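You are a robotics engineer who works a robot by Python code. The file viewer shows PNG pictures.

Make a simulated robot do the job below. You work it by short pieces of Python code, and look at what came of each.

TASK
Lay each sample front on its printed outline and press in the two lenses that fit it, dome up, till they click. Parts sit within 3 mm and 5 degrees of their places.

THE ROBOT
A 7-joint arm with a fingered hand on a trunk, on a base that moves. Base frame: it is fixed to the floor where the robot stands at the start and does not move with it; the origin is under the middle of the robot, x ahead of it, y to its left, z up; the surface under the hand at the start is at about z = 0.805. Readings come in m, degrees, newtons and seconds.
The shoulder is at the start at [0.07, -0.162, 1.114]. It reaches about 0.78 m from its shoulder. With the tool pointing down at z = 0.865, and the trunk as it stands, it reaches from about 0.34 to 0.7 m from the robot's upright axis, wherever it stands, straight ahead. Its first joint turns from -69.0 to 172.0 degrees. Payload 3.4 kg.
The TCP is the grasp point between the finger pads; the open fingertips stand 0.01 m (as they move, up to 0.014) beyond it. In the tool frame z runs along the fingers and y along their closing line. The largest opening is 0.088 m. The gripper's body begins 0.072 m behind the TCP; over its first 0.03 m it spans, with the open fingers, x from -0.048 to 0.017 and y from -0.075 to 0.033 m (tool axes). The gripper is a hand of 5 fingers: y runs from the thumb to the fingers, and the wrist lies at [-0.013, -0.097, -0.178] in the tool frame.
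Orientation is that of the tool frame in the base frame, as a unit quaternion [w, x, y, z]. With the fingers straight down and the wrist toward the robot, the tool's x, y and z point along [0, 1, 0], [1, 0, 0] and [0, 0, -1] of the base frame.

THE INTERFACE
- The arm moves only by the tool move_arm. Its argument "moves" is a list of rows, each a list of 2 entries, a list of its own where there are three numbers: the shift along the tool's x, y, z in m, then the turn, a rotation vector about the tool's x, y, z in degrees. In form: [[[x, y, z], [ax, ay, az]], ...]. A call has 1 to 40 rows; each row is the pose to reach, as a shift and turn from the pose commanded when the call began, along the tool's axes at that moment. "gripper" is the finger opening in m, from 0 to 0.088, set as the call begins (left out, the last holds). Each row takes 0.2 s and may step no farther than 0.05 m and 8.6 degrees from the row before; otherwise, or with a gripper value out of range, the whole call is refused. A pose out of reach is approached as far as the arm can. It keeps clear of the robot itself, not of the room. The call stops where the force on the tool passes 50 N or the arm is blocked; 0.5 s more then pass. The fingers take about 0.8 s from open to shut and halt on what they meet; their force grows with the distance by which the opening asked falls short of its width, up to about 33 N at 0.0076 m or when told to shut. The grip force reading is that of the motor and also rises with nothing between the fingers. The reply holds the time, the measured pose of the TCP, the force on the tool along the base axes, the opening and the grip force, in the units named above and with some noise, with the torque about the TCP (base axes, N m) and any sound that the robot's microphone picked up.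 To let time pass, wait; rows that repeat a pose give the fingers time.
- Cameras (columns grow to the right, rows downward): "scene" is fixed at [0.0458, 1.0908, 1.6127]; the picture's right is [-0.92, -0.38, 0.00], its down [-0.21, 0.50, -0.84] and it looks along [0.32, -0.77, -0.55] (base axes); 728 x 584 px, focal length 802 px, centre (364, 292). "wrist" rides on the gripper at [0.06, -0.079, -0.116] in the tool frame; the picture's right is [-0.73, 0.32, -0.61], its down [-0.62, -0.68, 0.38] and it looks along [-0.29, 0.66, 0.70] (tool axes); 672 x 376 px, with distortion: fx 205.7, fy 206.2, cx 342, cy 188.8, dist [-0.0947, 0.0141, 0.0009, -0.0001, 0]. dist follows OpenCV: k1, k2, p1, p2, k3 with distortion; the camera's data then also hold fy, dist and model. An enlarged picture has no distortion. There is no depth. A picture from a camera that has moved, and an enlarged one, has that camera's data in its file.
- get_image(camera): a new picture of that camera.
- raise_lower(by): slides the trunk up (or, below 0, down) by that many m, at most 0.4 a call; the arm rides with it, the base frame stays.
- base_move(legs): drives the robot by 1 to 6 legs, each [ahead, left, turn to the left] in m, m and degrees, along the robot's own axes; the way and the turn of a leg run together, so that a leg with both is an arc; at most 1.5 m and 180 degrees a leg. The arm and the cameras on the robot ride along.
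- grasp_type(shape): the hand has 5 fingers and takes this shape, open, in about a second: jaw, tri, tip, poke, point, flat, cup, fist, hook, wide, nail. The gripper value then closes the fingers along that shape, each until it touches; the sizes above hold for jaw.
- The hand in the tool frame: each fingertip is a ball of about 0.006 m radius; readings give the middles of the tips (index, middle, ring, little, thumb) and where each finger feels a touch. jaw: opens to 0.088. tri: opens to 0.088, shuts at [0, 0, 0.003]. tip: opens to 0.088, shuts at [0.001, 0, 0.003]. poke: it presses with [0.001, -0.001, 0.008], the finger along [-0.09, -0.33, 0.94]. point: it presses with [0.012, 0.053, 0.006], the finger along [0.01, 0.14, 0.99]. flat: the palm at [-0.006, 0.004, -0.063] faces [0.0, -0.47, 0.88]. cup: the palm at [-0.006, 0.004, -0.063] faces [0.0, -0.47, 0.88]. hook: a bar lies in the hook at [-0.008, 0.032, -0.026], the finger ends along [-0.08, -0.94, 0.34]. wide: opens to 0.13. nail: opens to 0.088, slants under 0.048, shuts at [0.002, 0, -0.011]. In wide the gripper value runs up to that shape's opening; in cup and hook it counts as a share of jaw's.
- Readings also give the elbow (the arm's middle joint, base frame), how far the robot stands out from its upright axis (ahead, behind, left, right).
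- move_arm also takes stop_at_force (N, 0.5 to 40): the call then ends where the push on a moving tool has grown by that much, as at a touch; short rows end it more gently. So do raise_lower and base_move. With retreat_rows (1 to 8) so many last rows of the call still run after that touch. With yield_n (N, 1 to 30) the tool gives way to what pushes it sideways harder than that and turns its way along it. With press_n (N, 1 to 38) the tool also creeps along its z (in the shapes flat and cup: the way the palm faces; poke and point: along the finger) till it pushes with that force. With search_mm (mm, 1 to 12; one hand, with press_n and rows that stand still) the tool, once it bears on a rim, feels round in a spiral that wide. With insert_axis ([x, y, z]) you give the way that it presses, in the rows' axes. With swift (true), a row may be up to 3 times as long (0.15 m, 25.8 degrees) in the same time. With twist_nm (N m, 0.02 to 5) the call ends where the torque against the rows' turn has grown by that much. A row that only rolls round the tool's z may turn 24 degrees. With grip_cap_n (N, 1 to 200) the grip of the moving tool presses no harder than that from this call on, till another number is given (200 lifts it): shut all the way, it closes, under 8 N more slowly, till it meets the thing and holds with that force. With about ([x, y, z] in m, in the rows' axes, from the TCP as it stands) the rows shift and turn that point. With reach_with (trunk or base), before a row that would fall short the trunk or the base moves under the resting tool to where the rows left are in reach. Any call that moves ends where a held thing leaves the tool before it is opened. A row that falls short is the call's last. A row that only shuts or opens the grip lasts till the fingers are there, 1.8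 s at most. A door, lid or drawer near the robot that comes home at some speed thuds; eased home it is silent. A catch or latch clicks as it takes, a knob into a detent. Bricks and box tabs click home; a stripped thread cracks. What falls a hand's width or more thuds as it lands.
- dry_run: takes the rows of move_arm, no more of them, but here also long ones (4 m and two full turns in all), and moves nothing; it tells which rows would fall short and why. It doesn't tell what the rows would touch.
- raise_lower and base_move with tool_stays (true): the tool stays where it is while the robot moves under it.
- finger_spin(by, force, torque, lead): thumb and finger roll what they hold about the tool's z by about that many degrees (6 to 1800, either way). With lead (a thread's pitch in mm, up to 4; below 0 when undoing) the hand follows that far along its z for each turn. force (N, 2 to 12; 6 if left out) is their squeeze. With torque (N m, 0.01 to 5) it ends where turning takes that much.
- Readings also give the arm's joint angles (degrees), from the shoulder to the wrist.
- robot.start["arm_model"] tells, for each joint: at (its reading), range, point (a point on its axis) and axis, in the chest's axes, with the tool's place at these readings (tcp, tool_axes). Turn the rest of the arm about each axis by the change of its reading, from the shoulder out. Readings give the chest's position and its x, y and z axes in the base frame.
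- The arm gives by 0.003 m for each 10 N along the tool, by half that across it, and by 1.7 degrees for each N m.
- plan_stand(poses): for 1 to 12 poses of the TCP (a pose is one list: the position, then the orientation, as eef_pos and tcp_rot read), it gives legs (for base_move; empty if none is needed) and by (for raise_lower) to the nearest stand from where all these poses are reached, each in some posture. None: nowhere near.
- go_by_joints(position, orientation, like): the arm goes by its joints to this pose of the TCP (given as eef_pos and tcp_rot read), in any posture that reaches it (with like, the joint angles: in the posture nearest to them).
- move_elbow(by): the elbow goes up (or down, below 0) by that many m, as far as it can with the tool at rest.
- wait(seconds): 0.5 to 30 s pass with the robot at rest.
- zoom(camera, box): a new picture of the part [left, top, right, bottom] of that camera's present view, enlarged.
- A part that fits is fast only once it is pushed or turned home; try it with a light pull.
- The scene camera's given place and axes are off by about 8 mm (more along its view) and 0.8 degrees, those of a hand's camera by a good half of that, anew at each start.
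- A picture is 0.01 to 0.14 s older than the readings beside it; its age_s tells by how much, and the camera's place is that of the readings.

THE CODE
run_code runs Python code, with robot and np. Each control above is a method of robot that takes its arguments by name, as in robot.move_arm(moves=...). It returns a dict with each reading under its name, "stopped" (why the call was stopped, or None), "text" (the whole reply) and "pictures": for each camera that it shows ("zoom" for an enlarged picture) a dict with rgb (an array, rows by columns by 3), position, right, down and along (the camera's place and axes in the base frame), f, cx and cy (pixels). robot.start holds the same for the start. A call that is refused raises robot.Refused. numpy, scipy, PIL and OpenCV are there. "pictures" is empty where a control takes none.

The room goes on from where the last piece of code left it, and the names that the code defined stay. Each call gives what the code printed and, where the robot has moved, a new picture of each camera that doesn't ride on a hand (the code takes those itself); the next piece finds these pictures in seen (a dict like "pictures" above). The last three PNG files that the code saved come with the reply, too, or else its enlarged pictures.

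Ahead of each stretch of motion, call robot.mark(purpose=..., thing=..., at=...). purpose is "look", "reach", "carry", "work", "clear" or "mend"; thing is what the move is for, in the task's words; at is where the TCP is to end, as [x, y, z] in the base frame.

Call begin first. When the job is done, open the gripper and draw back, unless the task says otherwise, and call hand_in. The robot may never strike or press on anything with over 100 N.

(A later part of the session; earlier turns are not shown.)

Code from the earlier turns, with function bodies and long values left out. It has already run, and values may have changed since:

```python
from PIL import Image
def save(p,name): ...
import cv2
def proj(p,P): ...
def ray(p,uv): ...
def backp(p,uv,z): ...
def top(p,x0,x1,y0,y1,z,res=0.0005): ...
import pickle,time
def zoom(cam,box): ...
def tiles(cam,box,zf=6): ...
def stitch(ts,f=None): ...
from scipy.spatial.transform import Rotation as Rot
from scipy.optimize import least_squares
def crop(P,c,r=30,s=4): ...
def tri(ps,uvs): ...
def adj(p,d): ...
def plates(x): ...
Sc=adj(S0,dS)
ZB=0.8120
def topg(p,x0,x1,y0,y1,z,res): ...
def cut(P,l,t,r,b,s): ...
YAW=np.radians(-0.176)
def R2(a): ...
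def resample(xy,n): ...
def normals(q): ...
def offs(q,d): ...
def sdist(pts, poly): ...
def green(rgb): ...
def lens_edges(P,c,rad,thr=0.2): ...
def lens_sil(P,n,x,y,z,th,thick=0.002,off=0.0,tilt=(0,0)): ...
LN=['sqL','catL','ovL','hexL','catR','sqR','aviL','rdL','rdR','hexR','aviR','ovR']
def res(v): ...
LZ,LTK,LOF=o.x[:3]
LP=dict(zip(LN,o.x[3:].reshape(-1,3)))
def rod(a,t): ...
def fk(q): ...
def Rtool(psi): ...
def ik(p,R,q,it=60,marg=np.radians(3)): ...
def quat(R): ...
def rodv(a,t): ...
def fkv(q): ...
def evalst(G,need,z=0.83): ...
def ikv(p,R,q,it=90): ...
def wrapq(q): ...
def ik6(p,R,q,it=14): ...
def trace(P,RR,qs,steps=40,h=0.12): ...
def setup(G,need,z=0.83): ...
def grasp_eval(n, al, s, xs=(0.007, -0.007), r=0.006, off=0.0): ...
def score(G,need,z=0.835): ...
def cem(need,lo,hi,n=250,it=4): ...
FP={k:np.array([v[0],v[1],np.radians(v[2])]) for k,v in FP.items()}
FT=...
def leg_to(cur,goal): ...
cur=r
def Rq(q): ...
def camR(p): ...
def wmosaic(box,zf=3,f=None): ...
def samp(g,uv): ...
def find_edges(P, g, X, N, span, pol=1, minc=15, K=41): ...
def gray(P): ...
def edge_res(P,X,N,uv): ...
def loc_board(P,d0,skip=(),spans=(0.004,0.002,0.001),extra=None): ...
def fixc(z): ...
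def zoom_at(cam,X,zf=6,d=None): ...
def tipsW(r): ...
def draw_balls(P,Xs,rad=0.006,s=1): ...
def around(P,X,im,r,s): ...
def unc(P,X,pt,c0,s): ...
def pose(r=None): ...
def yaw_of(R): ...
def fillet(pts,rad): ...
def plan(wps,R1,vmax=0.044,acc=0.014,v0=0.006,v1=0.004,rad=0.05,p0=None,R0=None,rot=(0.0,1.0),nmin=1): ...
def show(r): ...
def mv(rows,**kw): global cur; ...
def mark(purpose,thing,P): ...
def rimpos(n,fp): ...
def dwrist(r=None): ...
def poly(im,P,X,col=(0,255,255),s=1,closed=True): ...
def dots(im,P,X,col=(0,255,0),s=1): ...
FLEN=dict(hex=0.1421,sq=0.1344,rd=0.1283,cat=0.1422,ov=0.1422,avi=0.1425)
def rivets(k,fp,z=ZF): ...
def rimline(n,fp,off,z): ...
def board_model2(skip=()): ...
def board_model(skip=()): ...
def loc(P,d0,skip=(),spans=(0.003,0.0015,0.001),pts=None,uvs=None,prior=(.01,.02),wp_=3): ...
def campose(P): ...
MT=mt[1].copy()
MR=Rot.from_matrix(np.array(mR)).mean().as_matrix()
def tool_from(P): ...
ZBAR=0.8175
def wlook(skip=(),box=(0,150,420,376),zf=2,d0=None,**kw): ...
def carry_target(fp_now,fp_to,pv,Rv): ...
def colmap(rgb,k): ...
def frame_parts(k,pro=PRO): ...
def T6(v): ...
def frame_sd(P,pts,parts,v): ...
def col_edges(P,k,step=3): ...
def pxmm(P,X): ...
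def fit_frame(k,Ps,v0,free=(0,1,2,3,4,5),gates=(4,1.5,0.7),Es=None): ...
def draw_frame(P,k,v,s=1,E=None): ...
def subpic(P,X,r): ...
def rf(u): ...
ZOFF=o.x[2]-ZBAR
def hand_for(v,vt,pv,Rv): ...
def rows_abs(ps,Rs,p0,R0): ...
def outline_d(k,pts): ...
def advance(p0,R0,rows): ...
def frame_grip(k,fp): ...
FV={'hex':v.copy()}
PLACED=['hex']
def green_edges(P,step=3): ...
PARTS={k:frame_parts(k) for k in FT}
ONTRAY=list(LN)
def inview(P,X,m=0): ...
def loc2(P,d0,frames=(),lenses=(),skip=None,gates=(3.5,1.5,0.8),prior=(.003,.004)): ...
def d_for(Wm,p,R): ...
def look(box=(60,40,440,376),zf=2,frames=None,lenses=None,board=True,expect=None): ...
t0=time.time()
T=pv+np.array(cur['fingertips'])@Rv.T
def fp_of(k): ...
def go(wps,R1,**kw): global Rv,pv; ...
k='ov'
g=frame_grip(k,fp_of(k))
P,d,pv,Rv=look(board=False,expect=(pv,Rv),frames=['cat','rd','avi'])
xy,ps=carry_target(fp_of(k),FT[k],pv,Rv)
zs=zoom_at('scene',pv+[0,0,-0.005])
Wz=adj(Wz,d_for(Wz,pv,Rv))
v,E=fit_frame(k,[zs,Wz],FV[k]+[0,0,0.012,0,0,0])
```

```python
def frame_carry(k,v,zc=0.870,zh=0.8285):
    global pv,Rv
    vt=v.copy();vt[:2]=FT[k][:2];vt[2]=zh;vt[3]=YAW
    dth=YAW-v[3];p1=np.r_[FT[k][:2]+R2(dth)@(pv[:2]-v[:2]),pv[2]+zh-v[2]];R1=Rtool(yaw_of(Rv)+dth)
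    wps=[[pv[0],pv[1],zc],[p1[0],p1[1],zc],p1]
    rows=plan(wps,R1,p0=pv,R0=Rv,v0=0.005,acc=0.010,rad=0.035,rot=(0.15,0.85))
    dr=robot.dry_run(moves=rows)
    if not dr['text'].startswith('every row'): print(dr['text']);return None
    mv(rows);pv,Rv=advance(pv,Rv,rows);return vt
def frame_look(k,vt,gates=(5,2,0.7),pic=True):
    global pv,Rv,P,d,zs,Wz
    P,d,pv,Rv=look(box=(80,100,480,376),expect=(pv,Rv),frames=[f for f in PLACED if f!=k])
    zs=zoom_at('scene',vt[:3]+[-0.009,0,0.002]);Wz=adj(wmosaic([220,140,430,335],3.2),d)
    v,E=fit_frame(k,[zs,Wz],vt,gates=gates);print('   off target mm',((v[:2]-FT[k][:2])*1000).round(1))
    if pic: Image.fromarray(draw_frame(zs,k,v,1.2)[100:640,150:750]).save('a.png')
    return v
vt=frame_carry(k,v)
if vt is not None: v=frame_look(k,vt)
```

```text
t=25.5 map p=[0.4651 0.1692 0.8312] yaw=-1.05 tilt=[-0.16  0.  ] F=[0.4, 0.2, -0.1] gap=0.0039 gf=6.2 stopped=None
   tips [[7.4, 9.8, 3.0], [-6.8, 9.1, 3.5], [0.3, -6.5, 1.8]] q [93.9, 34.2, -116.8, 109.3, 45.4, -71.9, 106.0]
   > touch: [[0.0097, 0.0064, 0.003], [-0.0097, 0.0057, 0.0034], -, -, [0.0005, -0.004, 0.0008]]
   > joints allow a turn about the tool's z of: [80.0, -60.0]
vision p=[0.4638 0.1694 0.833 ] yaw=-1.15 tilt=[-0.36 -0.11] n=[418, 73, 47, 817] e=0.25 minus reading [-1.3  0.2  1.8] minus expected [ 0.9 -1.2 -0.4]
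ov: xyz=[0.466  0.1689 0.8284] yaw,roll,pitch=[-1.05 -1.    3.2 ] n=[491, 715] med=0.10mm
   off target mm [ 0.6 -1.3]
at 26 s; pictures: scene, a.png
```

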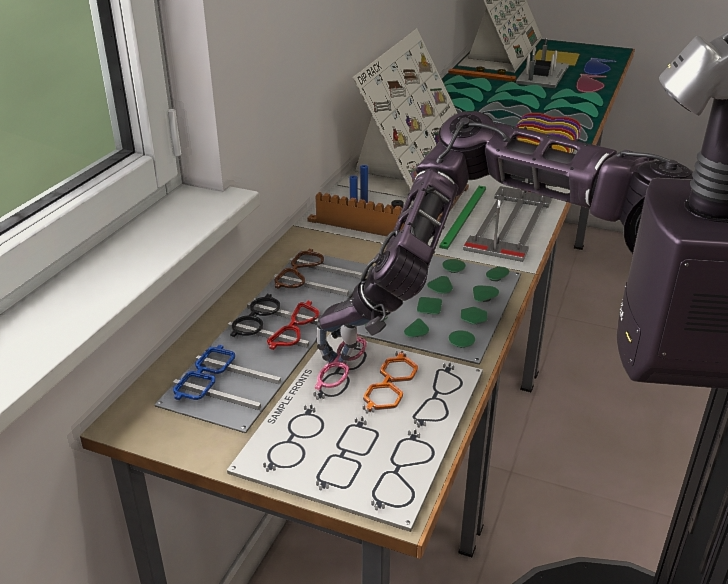

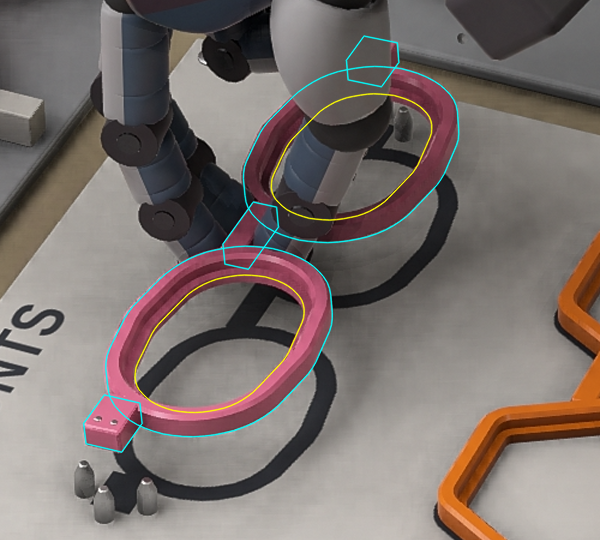

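```python
def frame_down(k,v,zt=0.8226,level=0.0):
    global pv,Rv
    va=v.copy();va[:2]=FT[k][:2];va[3]=YAW;va[4]=0;va[5]=v[5]*(1-level);va[2]=min(v[2],0.8262)
    pa,Ra=hand_for(v,va,pv,Rv);zs_=np.interp([0,0.33,0.66,0.88,1],[0,1],[pa[2],zt])
    ps_=[np.r_[pa[:2],z_] for z_ in zs_]
    rows=rows_abs(ps_,[Ra]*5,pv,Rv);mv(rows);pv,Rv=advance(pv,Rv,rows);va[2]+=zt-pa[2];return va
vt=frame_down(k,v)
v=frame_look(k,vt,gates=(3,1.5,0.7))
```

```text
t=26.8 map p=[0.4653 0.1705 0.8206] yaw=-0.57 tilt=[ 0.97 -0.  ] F=[-0.3, 0.6, -0.6] gap=0.0039 gf=6.0 stopped=None
   tips [[7.4, 9.8, 3.0], [-6.8, 9.1, 3.5], [0.3, -6.5, 1.8]] q [92.2, 34.7, -116.9, 109.0, 43.2, -70.3, 106.8]
   > touch: [[0.0098, 0.0053, 0.0028], [-0.0105, 0.0061, 0.0028], -, -, [0.0, -0.0046, 0.0022]]
   > joints allow a turn about the tool's z of: [90.0, -60.0]
vision p=[0.4631 0.1699 0.8225] yaw=-0.65 tilt=[ 0.81 -0.13] n=[414, 79, 27, 705] e=0.25 minus reading [-2.2 -0.6  1.9] minus expected [-0.1 -0.6 -0.1]
ov: xyz=[0.4652 0.1696 0.8178] yaw,roll,pitch=[-0.54  0.    3.13] n=[478, 715] med=0.11mm
   off target mm [-0.2 -0.6]
at 27 s; pictures: scene, a.png
```

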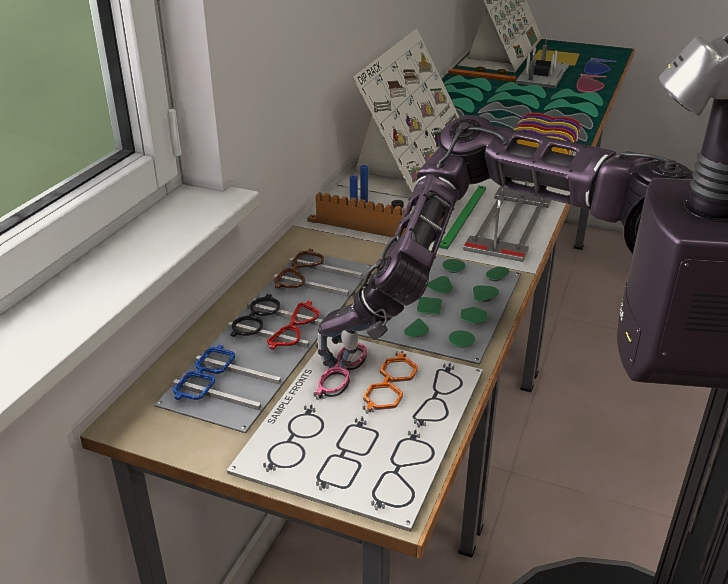

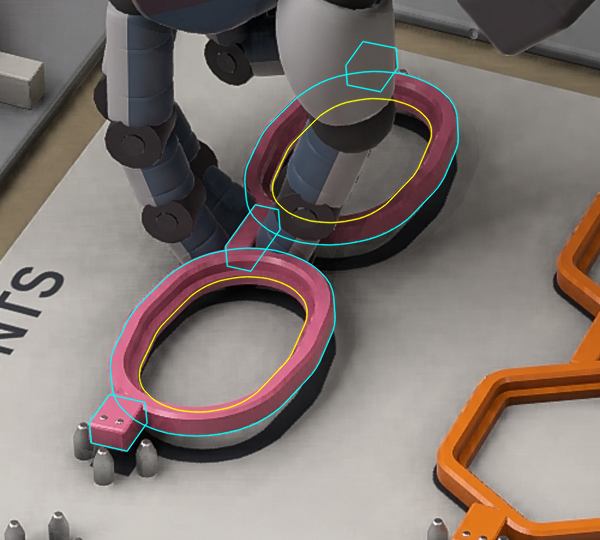

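```python
mark('clear','oval sample front',pv)
rows=rows_abs([pv+[0,0.0004,-0.0008]]*2,[Rv]*2,pv,Rv);mv(rows,gripper=0.034);pv,Rv=advance(pv,Rv,rows)
zs=zoom_at('scene',np.r_[FT[k][:2],0.818]+[-0.009,0,0]);Wz=wmosaic([220,140,430,335],3.2);Wz=adj(Wz,d_for(Wz,pv,Rv))
v,E=fit_frame(k,[zs,Wz],np.r_[FT[k][:2],ZB+ZOFF,YAW,0,0]);Image.fromarray(cv2.resize(zs['rgb'],None,fx=1.2,fy=1.2)[100:640,150:750]).save('a.png')
```

```text
t=29.4 map p=[0.4657 0.1707 0.82  ] yaw=-0.65 tilt=[ 0.97 -0.01] F=[0.4, -0.3, 0.6] gap=0.0343 gf=0.0 stopped=None
   tips [[6.9, 22.9, 3.2], [-7.3, 23.3, 2.7], [0.0, -24.6, 1.9]] q [92.6, 34.2, -117.8, 108.7, 43.2, -69.7, 107.4]
   > touch: [[0.0086, 0.0238, 0.0097], -, -, -, [0.0007, -0.0243, 0.002]]
   > joints allow a turn about the tool's z of: [90.0, -60.0]
ov: xyz=[0.4629 0.1709 0.8141] yaw,roll,pitch=[-1.45  0.6  -4.99] n=[56, 106] med=0.24mm
at 30 s; pictures: scene, a.png
```

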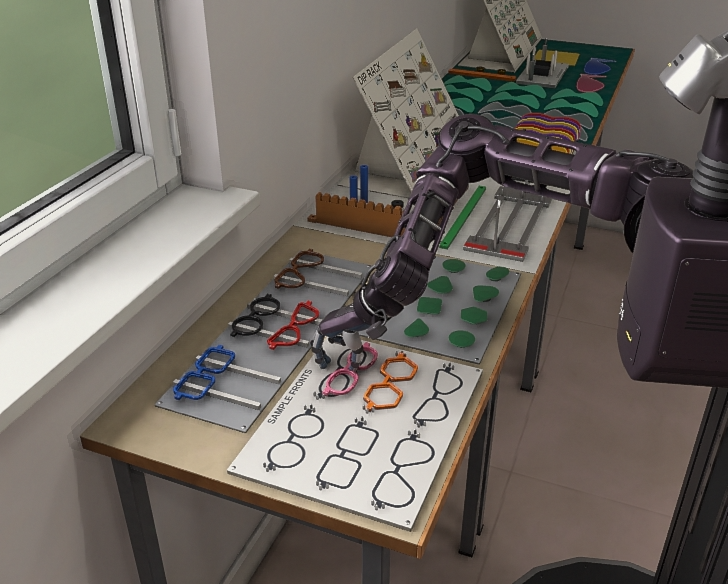

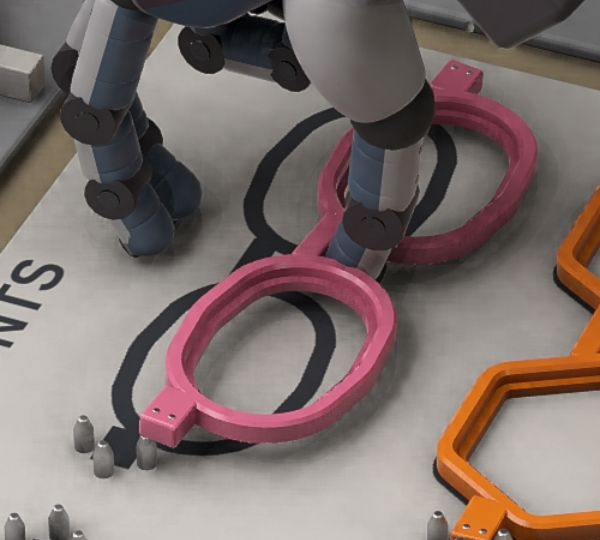

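```python
P,d,pv,Rv=look(box=(80,100,480,376),expect=(pv,Rv),frames=['hex'])
Wz=adj(wmosaic([200,140,430,376],3.2),d)
v,E=fit_frame(k,[zs,Wz],np.r_[FT[k][0]-0.017,FT[k][1],0.821,YAW,0,np.radians(-12)],gates=(10,6,3,1.5,0.7))
T=pv+np.array(cur['fingertips'])@Rv.T;print('tips in frame coords',((T[[0,1,4]]-v[:3])@T6(v)*1000).round(1))
im=draw_frame(zs,k,v,1.2);Image.fromarray(im[100:640,150:850]).save('a.png');Image.fromarray(draw_frame(Wz,k,v,1)).save('b.png')
```

```text
vision p=[0.4638 0.1702 0.8224] yaw=-0.65 tilt=[ 0.81 -0.1 ] n=[416, 76, 29, 748] e=0.23 minus reading [-1.9 -0.5  2.3] minus expected [ 0.7 -0.1  0.7]
ov: xyz=[0.4491 0.1693 0.8185] yaw,roll,pitch=[-4.57  1.46 -4.58] n=[501, 823] med=0.11mm
tips in frame coords [[36.9 10.5 -2.4]
 [38.3 -3.6 -1.8]
 [-9.8  0.4  2.7]]
at 30 s; pictures: a.png, b.png
```

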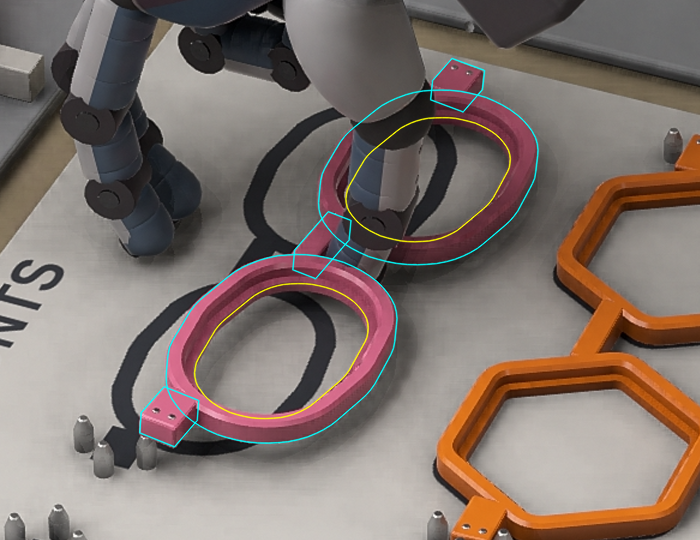

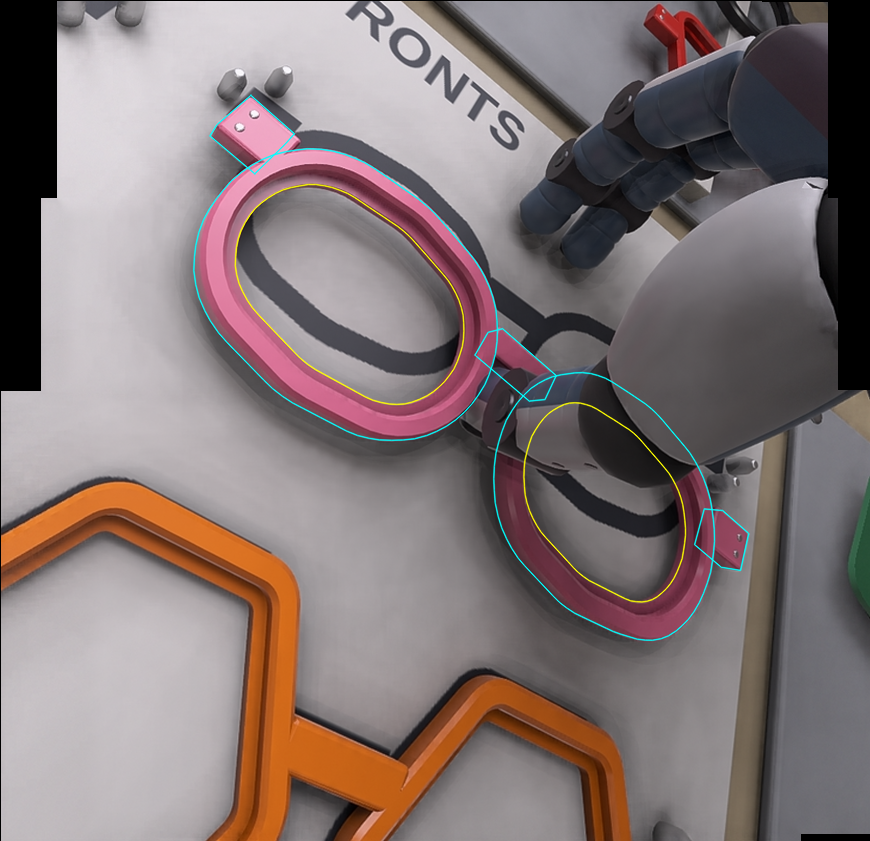

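```python
zz=zoom_at('wrist',[0.469,0.246,0.816],6,d)
a_=around(zz,[0.467,0.245,0.816],cv2.resize(zz['rgb'],None,fx=3,fy=3,interpolation=cv2.INTER_CUBIC),300,3)
b_=around(zs,[0.467,0.245,0.816],cv2.resize(zs['rgb'],None,fx=6,fy=6,interpolation=cv2.INTER_CUBIC),300,6)
Image.fromarray(np.hstack([a_,b_])).save('a.png')
```

```text
at 30 s; pictures: a.png
```

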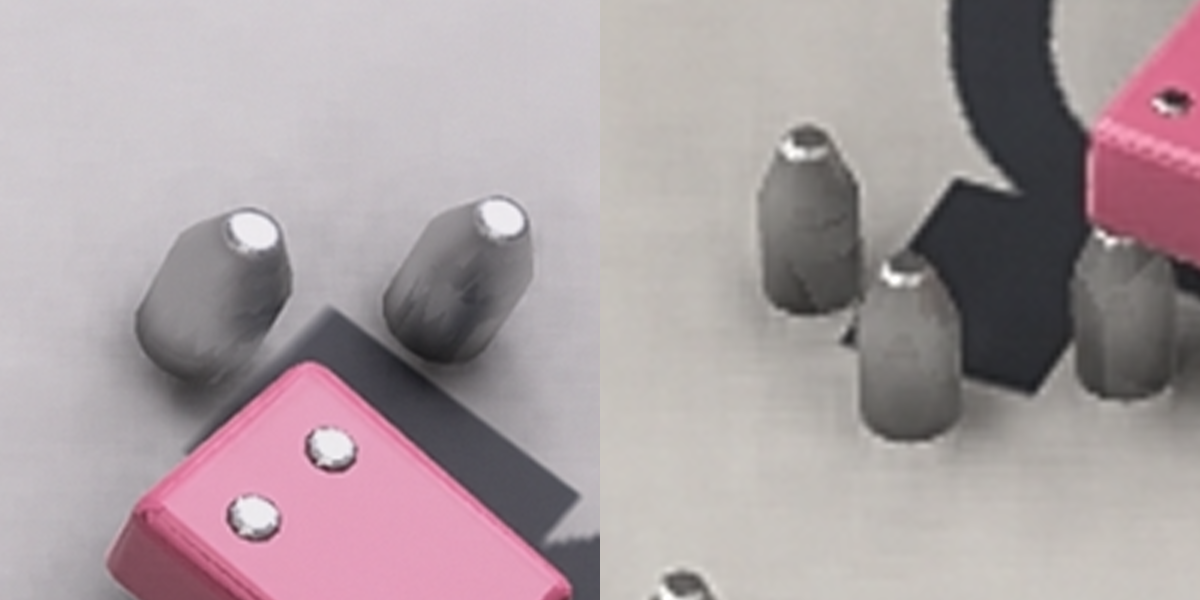

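```python
X0=[0.467,0.245,0.816]
fa=lambda p:proj(zz,X0)+(np.array(p)-299.5)/3
fb=lambda p:proj(zs,X0)+(np.array(p)-[899.5,299.5])/6
for a,b in (((253,231),(903,266)),((502,218),(803,140)),((232,268),(910,322)),((477,252),(807,196)),((194,325),(911,405)),((438,308),(812,280))):
    X,e=tri([zz,zs],[fa(a),fb(b)]);print(X.round(4),(e[0]*2000).round(2))
print(FT['ov'],pxmm(zs,np.array(X0))*6)
```

```text
[0.4656 0.2473 0.8201] [ 0.1  -0.01  0.06]
[0.473  0.2414 0.82  ] [ 0.14 -0.02  0.1 ]
[0.4655 0.2473 0.8171] [-0.15  0.02 -0.09]
[0.4729 0.2415 0.8171] [-0.03  0.   -0.02]
[0.4655 0.2474 0.8126] [-0.01  0.   -0.  ]
[0.4729 0.2415 0.8125] [-0.04  0.01 -0.03]
[ 0.4654      0.17019387 -0.00307178] 23.402316294778615
at 30 s; pictures: none, as the robot has not moved
```

```python
mark('mend','oval sample front',[0.471,0.171,0.8205])
vs=v.copy();vs[0]+=0.0086
va=vs.copy();va[:2]=FT[k][:2];va[2]=0.8275;va[3]=YAW;va[4]=0
pa,Ra=hand_for(vs,va,pv,Rv);Ra=rod([0,1,0],np.radians(-2))@Ra
from scipy.spatial.transform import Slerp
sl=Slerp([0,1],Rot.from_matrix([Rv,Ra]))
ps_=[pv+[0,0,0.005],pv+[0,0,0.009],np.r_[(pv[:2]+pa[:2])/2,pa[2]+0.001],pa]
rows=rows_abs(ps_,sl([0,0,0.5,1]).as_matrix(),pv,Rv);mv(rows,gripper=0.019);pv,Rv=advance(pv,Rv,rows)
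va[5]=np.radians(3);v=frame_look(k,va,gates=(8,4,2,0.7))
T=pv+np.array(cur['fingertips'])@Rv.T;print('tips in frame coords',((T[[0,1,4]]-v[:3])@T6(v)*1000).round(1),T[[0,1,4]].round(4))
```

```text
t=31.0 map p=[0.4733 0.1714 0.8268] yaw=3.97 tilt=[-1.23 -1.83] F=[-0.1, -0.3, -0.1] gap=0.019 gf=0.1 stopped=None
   tips [[6.6, 12.2, 1.9], [-7.7, 12.5, 2.2], [1.2, -9.7, 0.3]] q [93.8, 33.9, -118.3, 108.3, 42.2, -68.6, 102.9]
   > touch: [-, -, -, -, [0.0012, -0.0105, -0.001]]
   > joints allow a turn about the tool's z of: [90.0, -50.0]
vision p=[0.4706 0.1725 0.8293] yaw=3.89 tilt=[-1.27 -2.03] n=[382, 81, 41, 745] e=0.22 minus reading [-2.7  1.1  2.5] minus expected [-0.8  0.8 -2. ]
ov: xyz=[0.4664 0.1706 0.8287] yaw,roll,pitch=[ -0.5   -4.72 -15.22] n=[160, 225] med=0.22mm
   off target mm [1.  0.4]
tips in frame coords [[15.3  9.4 -4.5]
 [16.3 -4.8 -5.9]
 [-5.3  2.3  1.6]] [[0.4824 0.1798 0.8277]
 [0.4836 0.1656 0.8277]
 [0.4608 0.173  0.8287]]
at 32 s; pictures: scene, a.png
```

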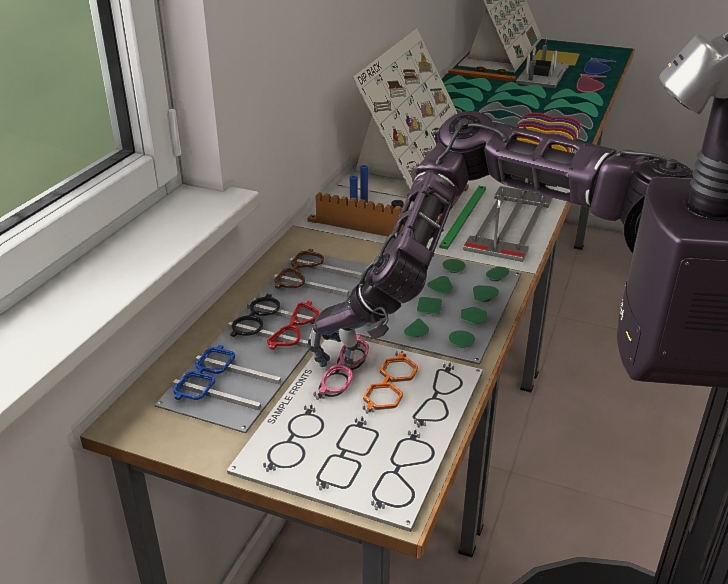

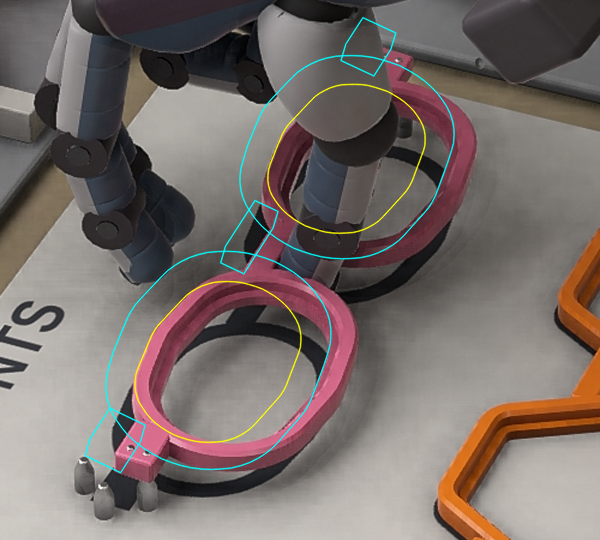

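```python
dr=robot.dry_run(moves=[[[0,0,0],[0,0,0]]]);print(dr['text'],dr.keys())
Es=[col_edges(zs,k),col_edges(Wz,k)]
best=None
for dx in (-0.008,-0.004):
    for pit in (-5,5):
        v,E=fit_frame(k,[zs,Wz],np.r_[FT[k][0]+dx,FT[k][1],0.826,YAW,0,np.radians(pit)],gates=(8,4,2,0.7),Es=Es)
        if best is None or sum(map(len,E))>best[0]:best=(sum(map(len,E)),v)
v=best[1];im=draw_frame(zs,k,v,1.2)
Image.fromarray(im[100:640,150:850]).save('a.png');Image.fromarray(draw_balls(Wz,pv+np.array([[.0066,.0155,.003],[-.007,.0155,.003],[0,-.0165,.002]])@Rv.T)).save('b.png')
```

```text
every row is in reach
fingertips at the last pose, as now bent (base frame): [[0.488, 0.182, 0.823], [0.49, 0.168, 0.823], [0.468, 0.154, 0.873], [0.467, 0.145, 0.878], [0.454, 0.172, 0.821]] dict_keys(['stopped', 'text', 'every row is in reach', 'fingertips at the last pose, as now bent (base frame)', 'pictures'])
ov: xyz=[0.4599 0.1699 0.8242] yaw,roll,pitch=[ 0.13 -2.36 -4.54] n=[420, 799] med=0.13mm
ov: xyz=[0.4599 0.1699 0.8242] yaw,roll,pitch=[ 0.13 -2.36 -4.54] n=[420, 799] med=0.13mm
ov: xyz=[0.4599 0.1699 0.8242] yaw,roll,pitch=[ 0.13 -2.36 -4.55] n=[418, 798] med=0.13mm
ov: xyz=[0.4599 0.1699 0.8242] yaw,roll,pitch=[ 0.13 -2.36 -4.55] n=[418, 798] med=0.13mm
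at 32 s; pictures: scene, a.png, b.png
```

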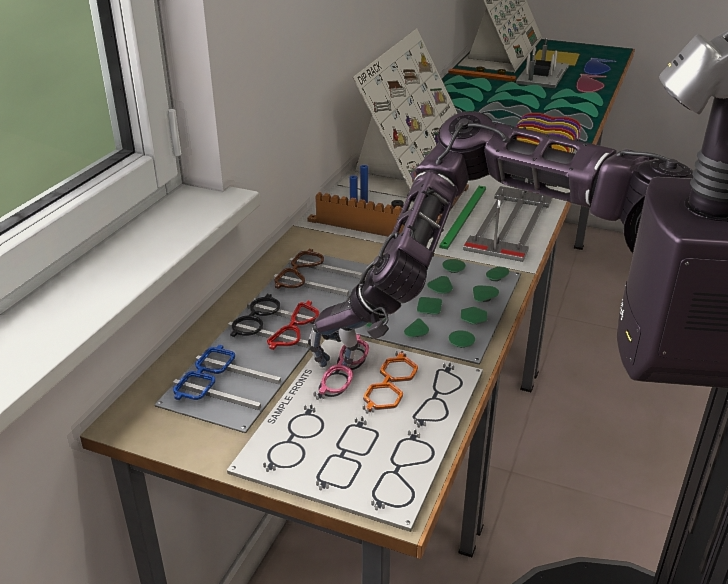

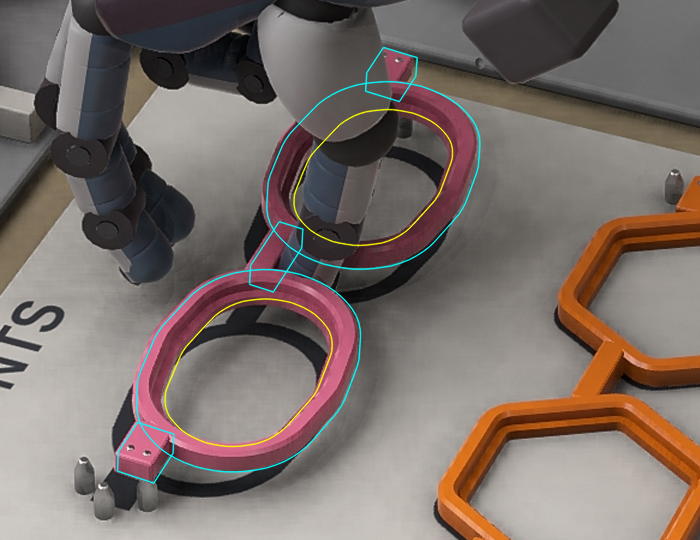

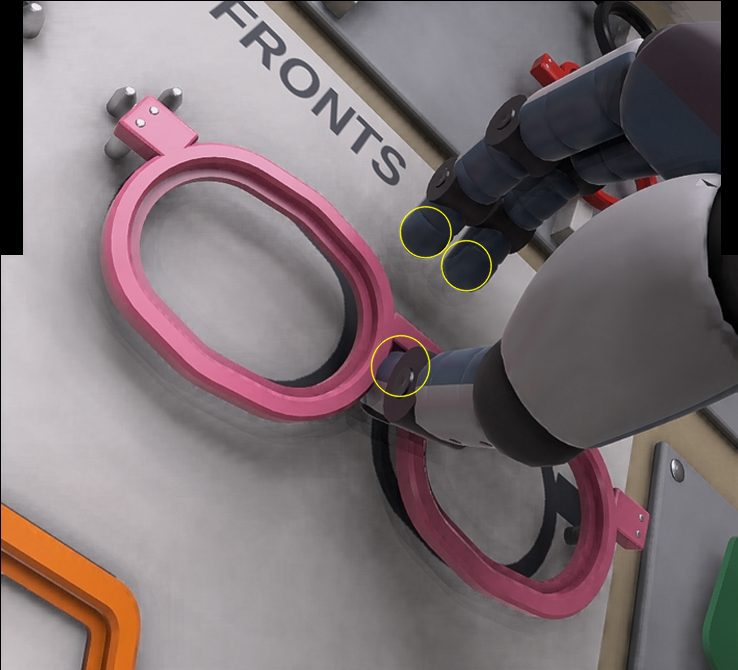

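```python
va=v.copy();va[:2]=FT[k][:2];va[2]=0.8245;va[3]=YAW;va[4]=0;va[5]=v[5]+np.radians(2.2)
seq=[]
w=v.copy();w[2]+=0.002;w[4]=v[4]/2;seq.append(w)
for z_ in (0.8245,0.8225,0.8195,0.817,0.8158): w=va.copy();w[2]=z_;seq.append(w)
hp=[hand_for(v,w,pv,Rv) for w in seq];rows=rows_abs([h[0] for h in hp],[h[1] for h in hp],pv,Rv)
mv(rows);pv,Rv=advance(pv,Rv,rows)
v=frame_look(k,seq[-1],gates=(4,2,0.7))
T=pv+np.array(cur['fingertips'])@Rv.T;print('tips in frame coords',((T[[0,1,4]]-v[:3])@T6(v)*1000).round(1),T[[0,1,4]].round(4))
```

```text
t=33.0 map p=[0.4777 0.1715 0.8206] yaw=3.81 tilt=[1.37 0.13] F=[0.4, -0.8, 1.0] gap=0.0185 gf=0.1 stopped=None
   tips [[7.1, 14.5, 2.6], [-7.1, 14.7, 3.2], [0.5, -15.3, 1.7]] q [92.4, 35.2, -117.4, 106.0, 43.2, -64.5, 101.5]
   > touch: [-, -, -, -, [0.0014, -0.0159, 0.0046]]
   > joints allow a turn about the tool's z of: [90.0, -50.0]
vision p=[0.4764 0.1715 0.8222] yaw=3.67 tilt=[ 1.29 -0.14] n=[352, 90, 18, 796] e=0.24 minus reading [-1.3  0.   1.6] minus expected [ 0.  -1.   1.6]
ov: xyz=[0.4643 0.1704 0.8168] yaw,roll,pitch=[ 0.37  0.99 -4.23] n=[146, 204] med=0.18mm
   off target mm [-1.1  0.2]
tips in frame coords [[26.3  9.1  0.9]
 [27.2 -5.1  0.1]
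 [-3.   0.8  3.8]] [[0.4904 0.1796 0.8198]
 [0.4915 0.1655 0.8189]
 [0.4611 0.1711 0.8204]]
at 33 s; pictures: scene, a.png
```

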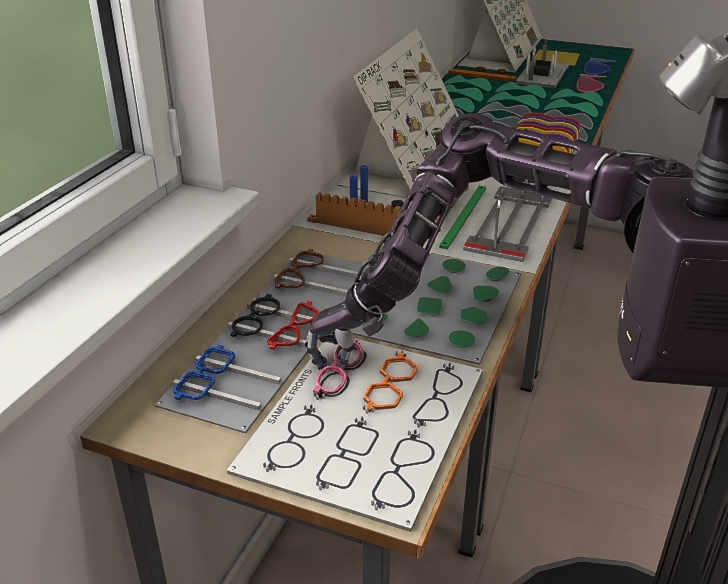

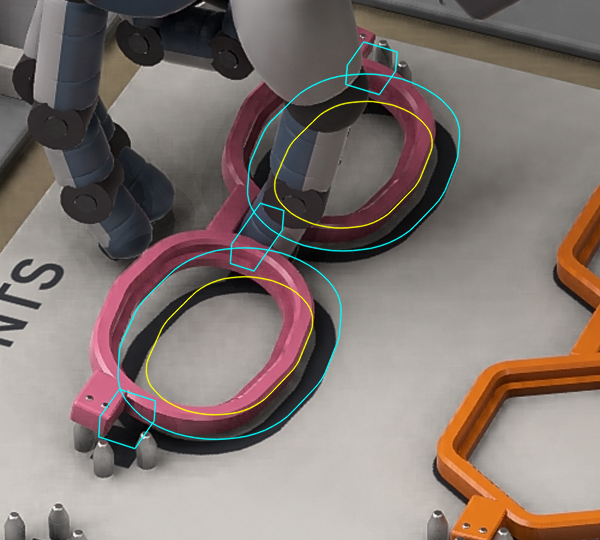

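```python
Es=[col_edges(zs,k),col_edges(Wz,k)]
v,E=fit_frame(k,[zs,Wz],np.r_[FT[k][0]+0.005,FT[k][1],0.820,YAW,0,np.radians(-5)],gates=(8,4,2,0.7),Es=Es)
dr=robot.dry_run(moves=[[[0,0,0],[0,0,0]]]);print(dr['text'])
print('tips in frame coords',((T[[0,1,4]]-v[:3])@T6(v)*1000).round(1))
zq=zoom_at('scene',[0.462,0.17,0.816]);im=draw_balls(zq,T[[0,1,4]],s=2.5)
Image.fromarray((255*(around(zq,[0.466,0.18,0.818],im,400,2.5)/255)**0.75).astype(np.uint8)).save('a.png');Image.fromarray(draw_balls(Wz,T[[0,1,4]])).save('b.png')
```

```text
ov: xyz=[0.4705 0.1705 0.8205] yaw,roll,pitch=[ -0.07   0.03 -14.5 ] n=[481, 788] med=0.15mm
every row is in reach
fingertips at the last pose, as now bent (base frame): [[0.494, 0.182, 0.814], [0.495, 0.168, 0.814], [0.475, 0.152, 0.862], [0.475, 0.143, 0.868], [0.464, 0.173, 0.814]]
tips in frame coords [[19.   9.1 -5.7]
 [19.9 -5.1 -6.8]
 [-9.2  0.5  2.3]]
at 33 s; pictures: scene, a.png, b.png
```

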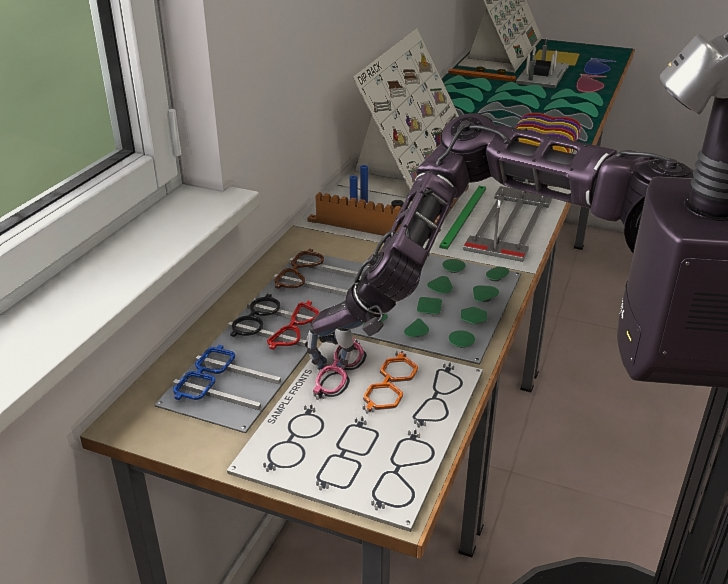

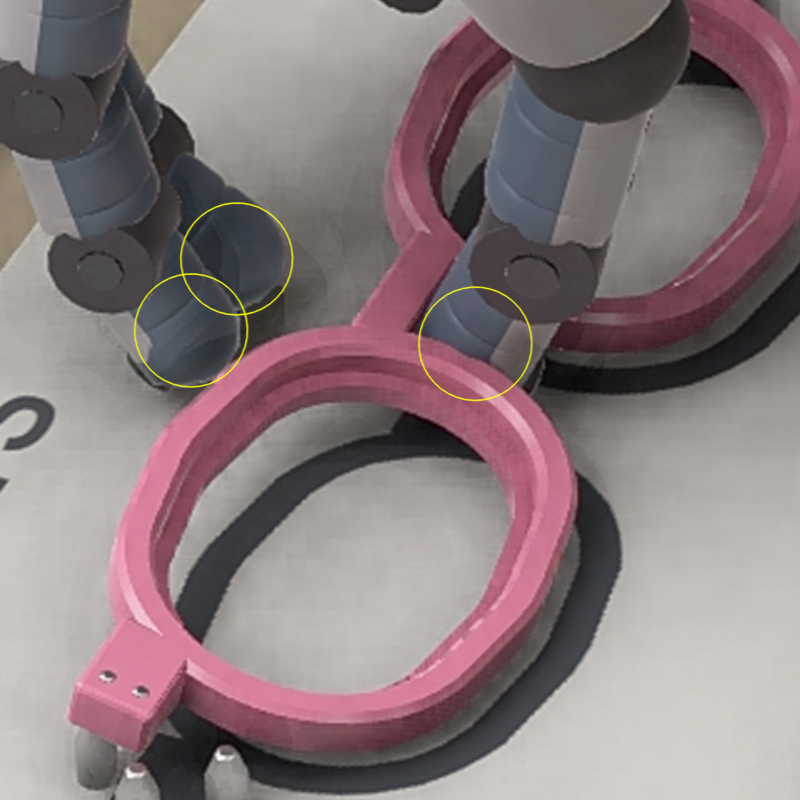

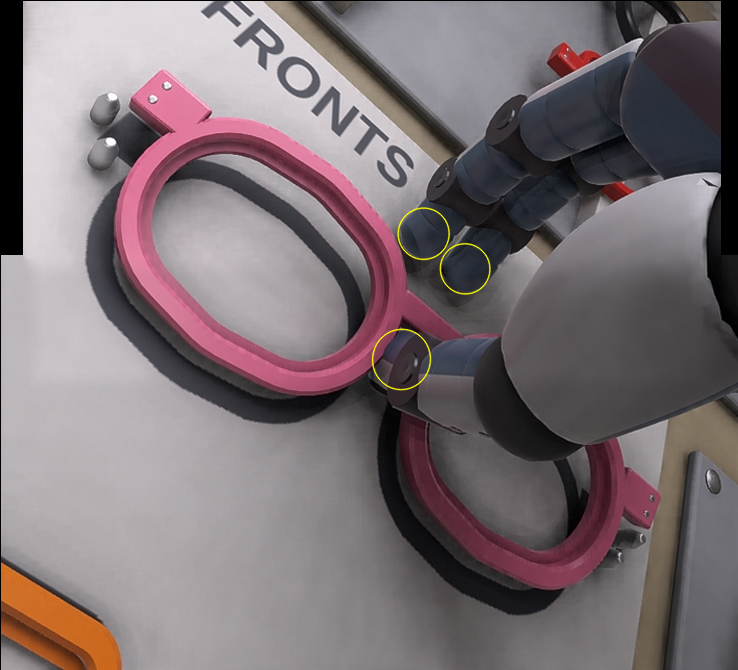

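```python
th_t=np.array(cur['fingertips'][4]);Th=pv+Rv@th_t
def by_thumb(X,pit): 
    R=rod([0,1,0],np.radians(pit))@Rv;return np.array(X)-R@th_t,R
xt=0.4560
seq=[([0.4585,Th[1],Th[2]],-4),([xt,Th[1]-0.0003,Th[2]],-9),([xt,Th[1]-0.0003,0.8190],-9),([xt,Th[1]-0.0003,0.8178],-9),([xt,Th[1]-0.0003,0.8176],-5),([xt,Th[1]-0.0003,0.8176],-1.5)]
hp=[by_thumb(*s_) for s_ in seq];rows=rows_abs([h[0] for h in hp],[h[1] for h in hp],pv,Rv)
dr=robot.dry_run(moves=rows);print(dr['text'])
if dr['text'].startswith('every row'):
    mv(rows);pv,Rv=advance(pv,Rv,rows)
    v=frame_look(k,np.r_[FT[k][:2],0.816,YAW,0,np.radians(-3)],gates=(6,3,1.5,0.7))
    T=pv+np.array(cur['fingertips'])@Rv.T;print('tips in frame coords',((T[[0,1,4]]-v[:3])@T6(v)*1000).round(1),T[[0,1,4]].round(4))
```

```text
every row is in reach
fingertips at the last pose, as now bent (base frame): [[0.489, 0.182, 0.812], [0.49, 0.168, 0.812], [0.469, 0.152, 0.86], [0.468, 0.142, 0.866], [0.459, 0.173, 0.811]]
t=34.8 map p=[0.4743 0.1724 0.8202] yaw=3.81 tilt=[ 1.6  -1.65] F=[2.8, -0.3, 6.8] gap=0.0191 gf=0.0 stopped=None
   tips [[7.1, 14.5, 2.6], [-7.1, 15.6, 2.7], [-0.1, -14.2, 1.8]] q [92.7, 35.2, -118.2, 108.1, 40.5, -65.9, 104.3]
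   > touch: [-, -, -, -, [0.0017, -0.0163, 0.0072]]
   > joints allow a turn about the tool's z of: [100.0, -50.0]
vision p=[0.4718 0.1722 0.8222] yaw=3.65 tilt=[ 1.36 -1.78] n=[368, 87, 18, 755] e=0.24 minus reading [-2.5 -0.2  2. ] minus expected [0.6 1.  2.4]
ov: xyz=[0.4676 0.1717 0.8197] yaw,roll,pitch=[  2.62  -0.13 -11.19] n=[451, 784] med=0.13mm
   off target mm [2.2 1.5]
tips in frame coords [[18.5  7.7 -3. ]
 [19.7 -6.4 -3.8]
 [-9.6 -0.   2.1]] [[0.4859 0.1803 0.8202]
 [0.4879 0.1662 0.8198]
 [0.4577 0.1712 0.8199]]
at 35 s; pictures: scene, a.png
```

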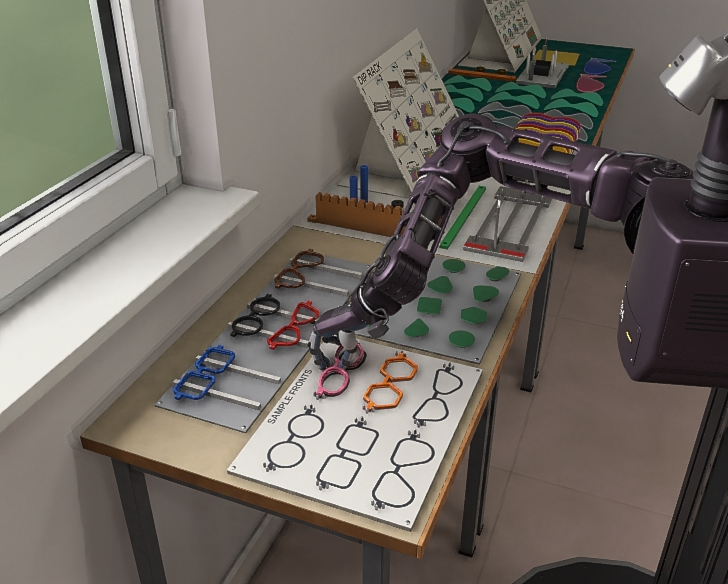

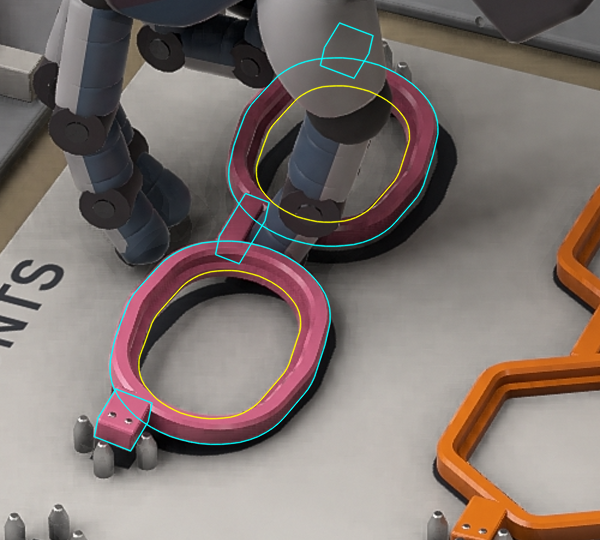

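```python
pinA=np.array([0.4729,0.2415]);pinB=np.array([0.4659+0.0075,FT['rd'][1]-FLEN['rd']/2-0.0001])
im=zoom_at('scene',[0.47,0.26,0.815]);imd=im['rgb'].copy();dots(imd,im,[[*pinA,0.820],[*pinB,0.820]]);Image.fromarray(imd[150:450,200:550]).save('b.png')
yc=(pinA[1]+pinB[1])/2;hs=(pinB[1]-pinA[1])/2
xs=np.arange(-0.05,0,0.0001);D=outline_d('ov',np.c_[xs,np.full(len(xs),hs)]).min(0);xr=xs[np.argmax(D<0.0021)];print(yc,hs,xr)
xstop=(pinA[0]+pinB[0])/2-xr*np.cos(np.radians(11))
va=v.copy();va[:2]=[xstop+0.0035,yc];va[2]=v[2]+0.0007;va[3]=np.radians(0.3);va[4]=0
pa,Ra=hand_for(v,va,pv,Rv)
mark('mend','oval sample front',pa)
go([pv+[0,0,0.017],pa+[0,0,0.016],pa],Ra,v0=0.004,acc=0.007,v1=0.002,rad=0.008,rot=(0.15,0.8))
v=frame_look(k,va,gates=(5,2,0.7));print(xstop,yc)
T=pv+np.array(cur['fingertips'])@Rv.T;print('tips in frame coords',((T[[0,1,4]]-v[:3])@T6(v)*1000).round(1),T[[0,1,4]].round(4))
```

```text
0.25823643425010456 0.016736434250104598 -0.02999999999999943
t=37.2 map p=[0.5117 0.257  0.8192] yaw=1.46 tilt=[ 2.04 -1.35] F=[-0.3, -0.5, 4.0] gap=0.0205 gf=0.0 stopped=None
   tips [[7.1, 14.5, 2.6], [-7.1, 15.6, 2.7], [0.0, -14.5, 2.5]] q [90.0, 18.9, -114.7, 86.7, 48.8, -63.7, 100.6]
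   > touch: [-, -, -, -, [0.0035, -0.0168, 0.0069]]
   > joints allow a turn about the tool's z of: [70.0, -50.0]
vision p=[0.5101 0.2569 0.8217] yaw=1.53 tilt=[ 2.1  -1.37] n=[536] e=0.14 minus reading [-1.6 -0.1  2.6] minus expected [-0.3 -1.6 -1.2]
ov: xyz=[0.5048 0.257  0.8203] yaw,roll,pitch=[ -0.54  -0.   -14.77] n=[529, 759] med=0.12mm
   off target mm [39.4 86.8]
0.5025988155034293 0.25823643425010456
tips in frame coords [[18.7  7.7 -5.6]
 [20.1 -6.5 -6.5]
 [-9.3 -0.4  0.9]] [[0.5244 0.2645 0.8197]
 [0.5259 0.2503 0.8191]
 [0.4956 0.2566 0.8189]]
at 37 s; pictures: scene, b.png, a.png
```

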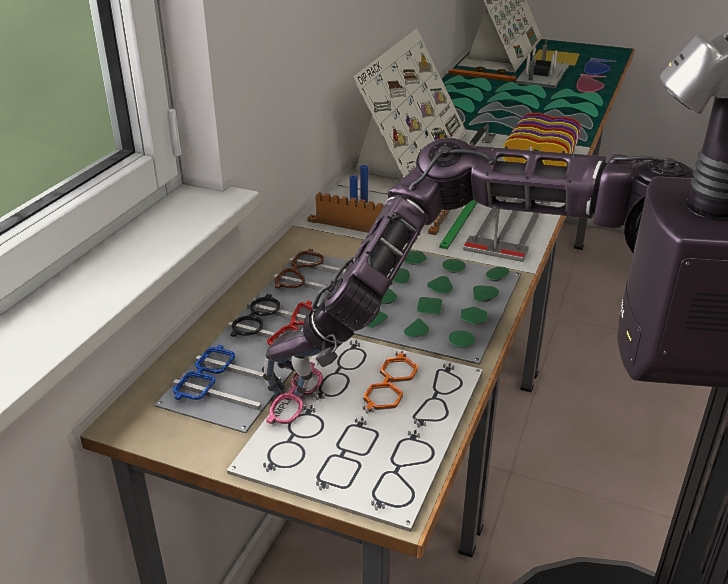

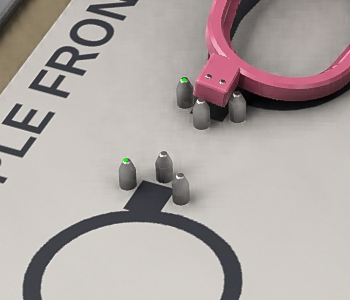

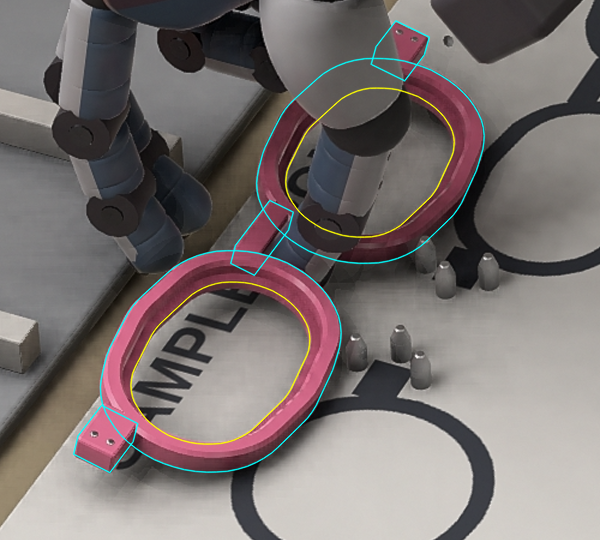

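```python
ps_=[pv+np.array(a) for a in ([-0.001,0.0007,0.0015],[-0.003,0.0012,0.002],[-0.0055,0.0012,0.002],[-0.008,0.0012,0.002],[-0.0105,0.0012,0.002],[-0.0125,0.0012,0.002],[-0.014,0.0012,0.002])]
rows=rows_abs(ps_,[Rv]*7,pv,Rv);mv(rows,stop_at_force=12);pv,Rv=advance(pv,Rv,rows)
v=frame_look(k,np.r_[xstop,yc,ZB+ZOFF+0.002,0,0,np.radians(-4)],gates=(8,4,2,0.7))
T=pv+np.array(cur['fingertips'])@Rv.T;print('tips in frame coords',((T[[0,1,4]]-v[:3])@T6(v)*1000).round(1),T[[0,1,4]].round(4))
```

```text
t=39.1 map p=[0.4978 0.2574 0.8198] yaw=1.38 tilt=[ 2.04 -1.19] F=[-0.1, -0.9, 2.0] gap=0.0201 gf=0.0 stopped=None
   tips [[7.1, 14.5, 2.6], [-7.1, 15.6, 2.7], [-0.6, -18.2, 2.3]] q [90.2, 19.3, -114.5, 90.3, 47.7, -66.1, 103.1]
   > touch: [-, -, -, -, [0.0006, -0.0215, 0.0098]]
   > joints allow a turn about the tool's z of: [70.0, -50.0]
vision p=[0.4959 0.258  0.8224] yaw=1.48 tilt=[ 2.08 -1.34] n=[518] e=0.16 minus reading [-1.9  0.6  2.6] minus expected [-0.2 -0.1 -1.4]
ov: xyz=[0.5032 0.2581 0.8127] yaw,roll,pitch=[-0.2   0.09 -0.16] n=[491, 642] med=0.10mm
   off target mm [37.8 87.9]
tips in frame coords [[  7.    7.5   7.7]
 [  8.6  -6.7   7.1]
 [-25.4  -1.2   7. ]] [[0.5102 0.2655 0.8204]
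 [0.5117 0.2514 0.8198]
 [0.4777 0.257  0.8196]]
at 39 s; pictures: scene, a.png
```

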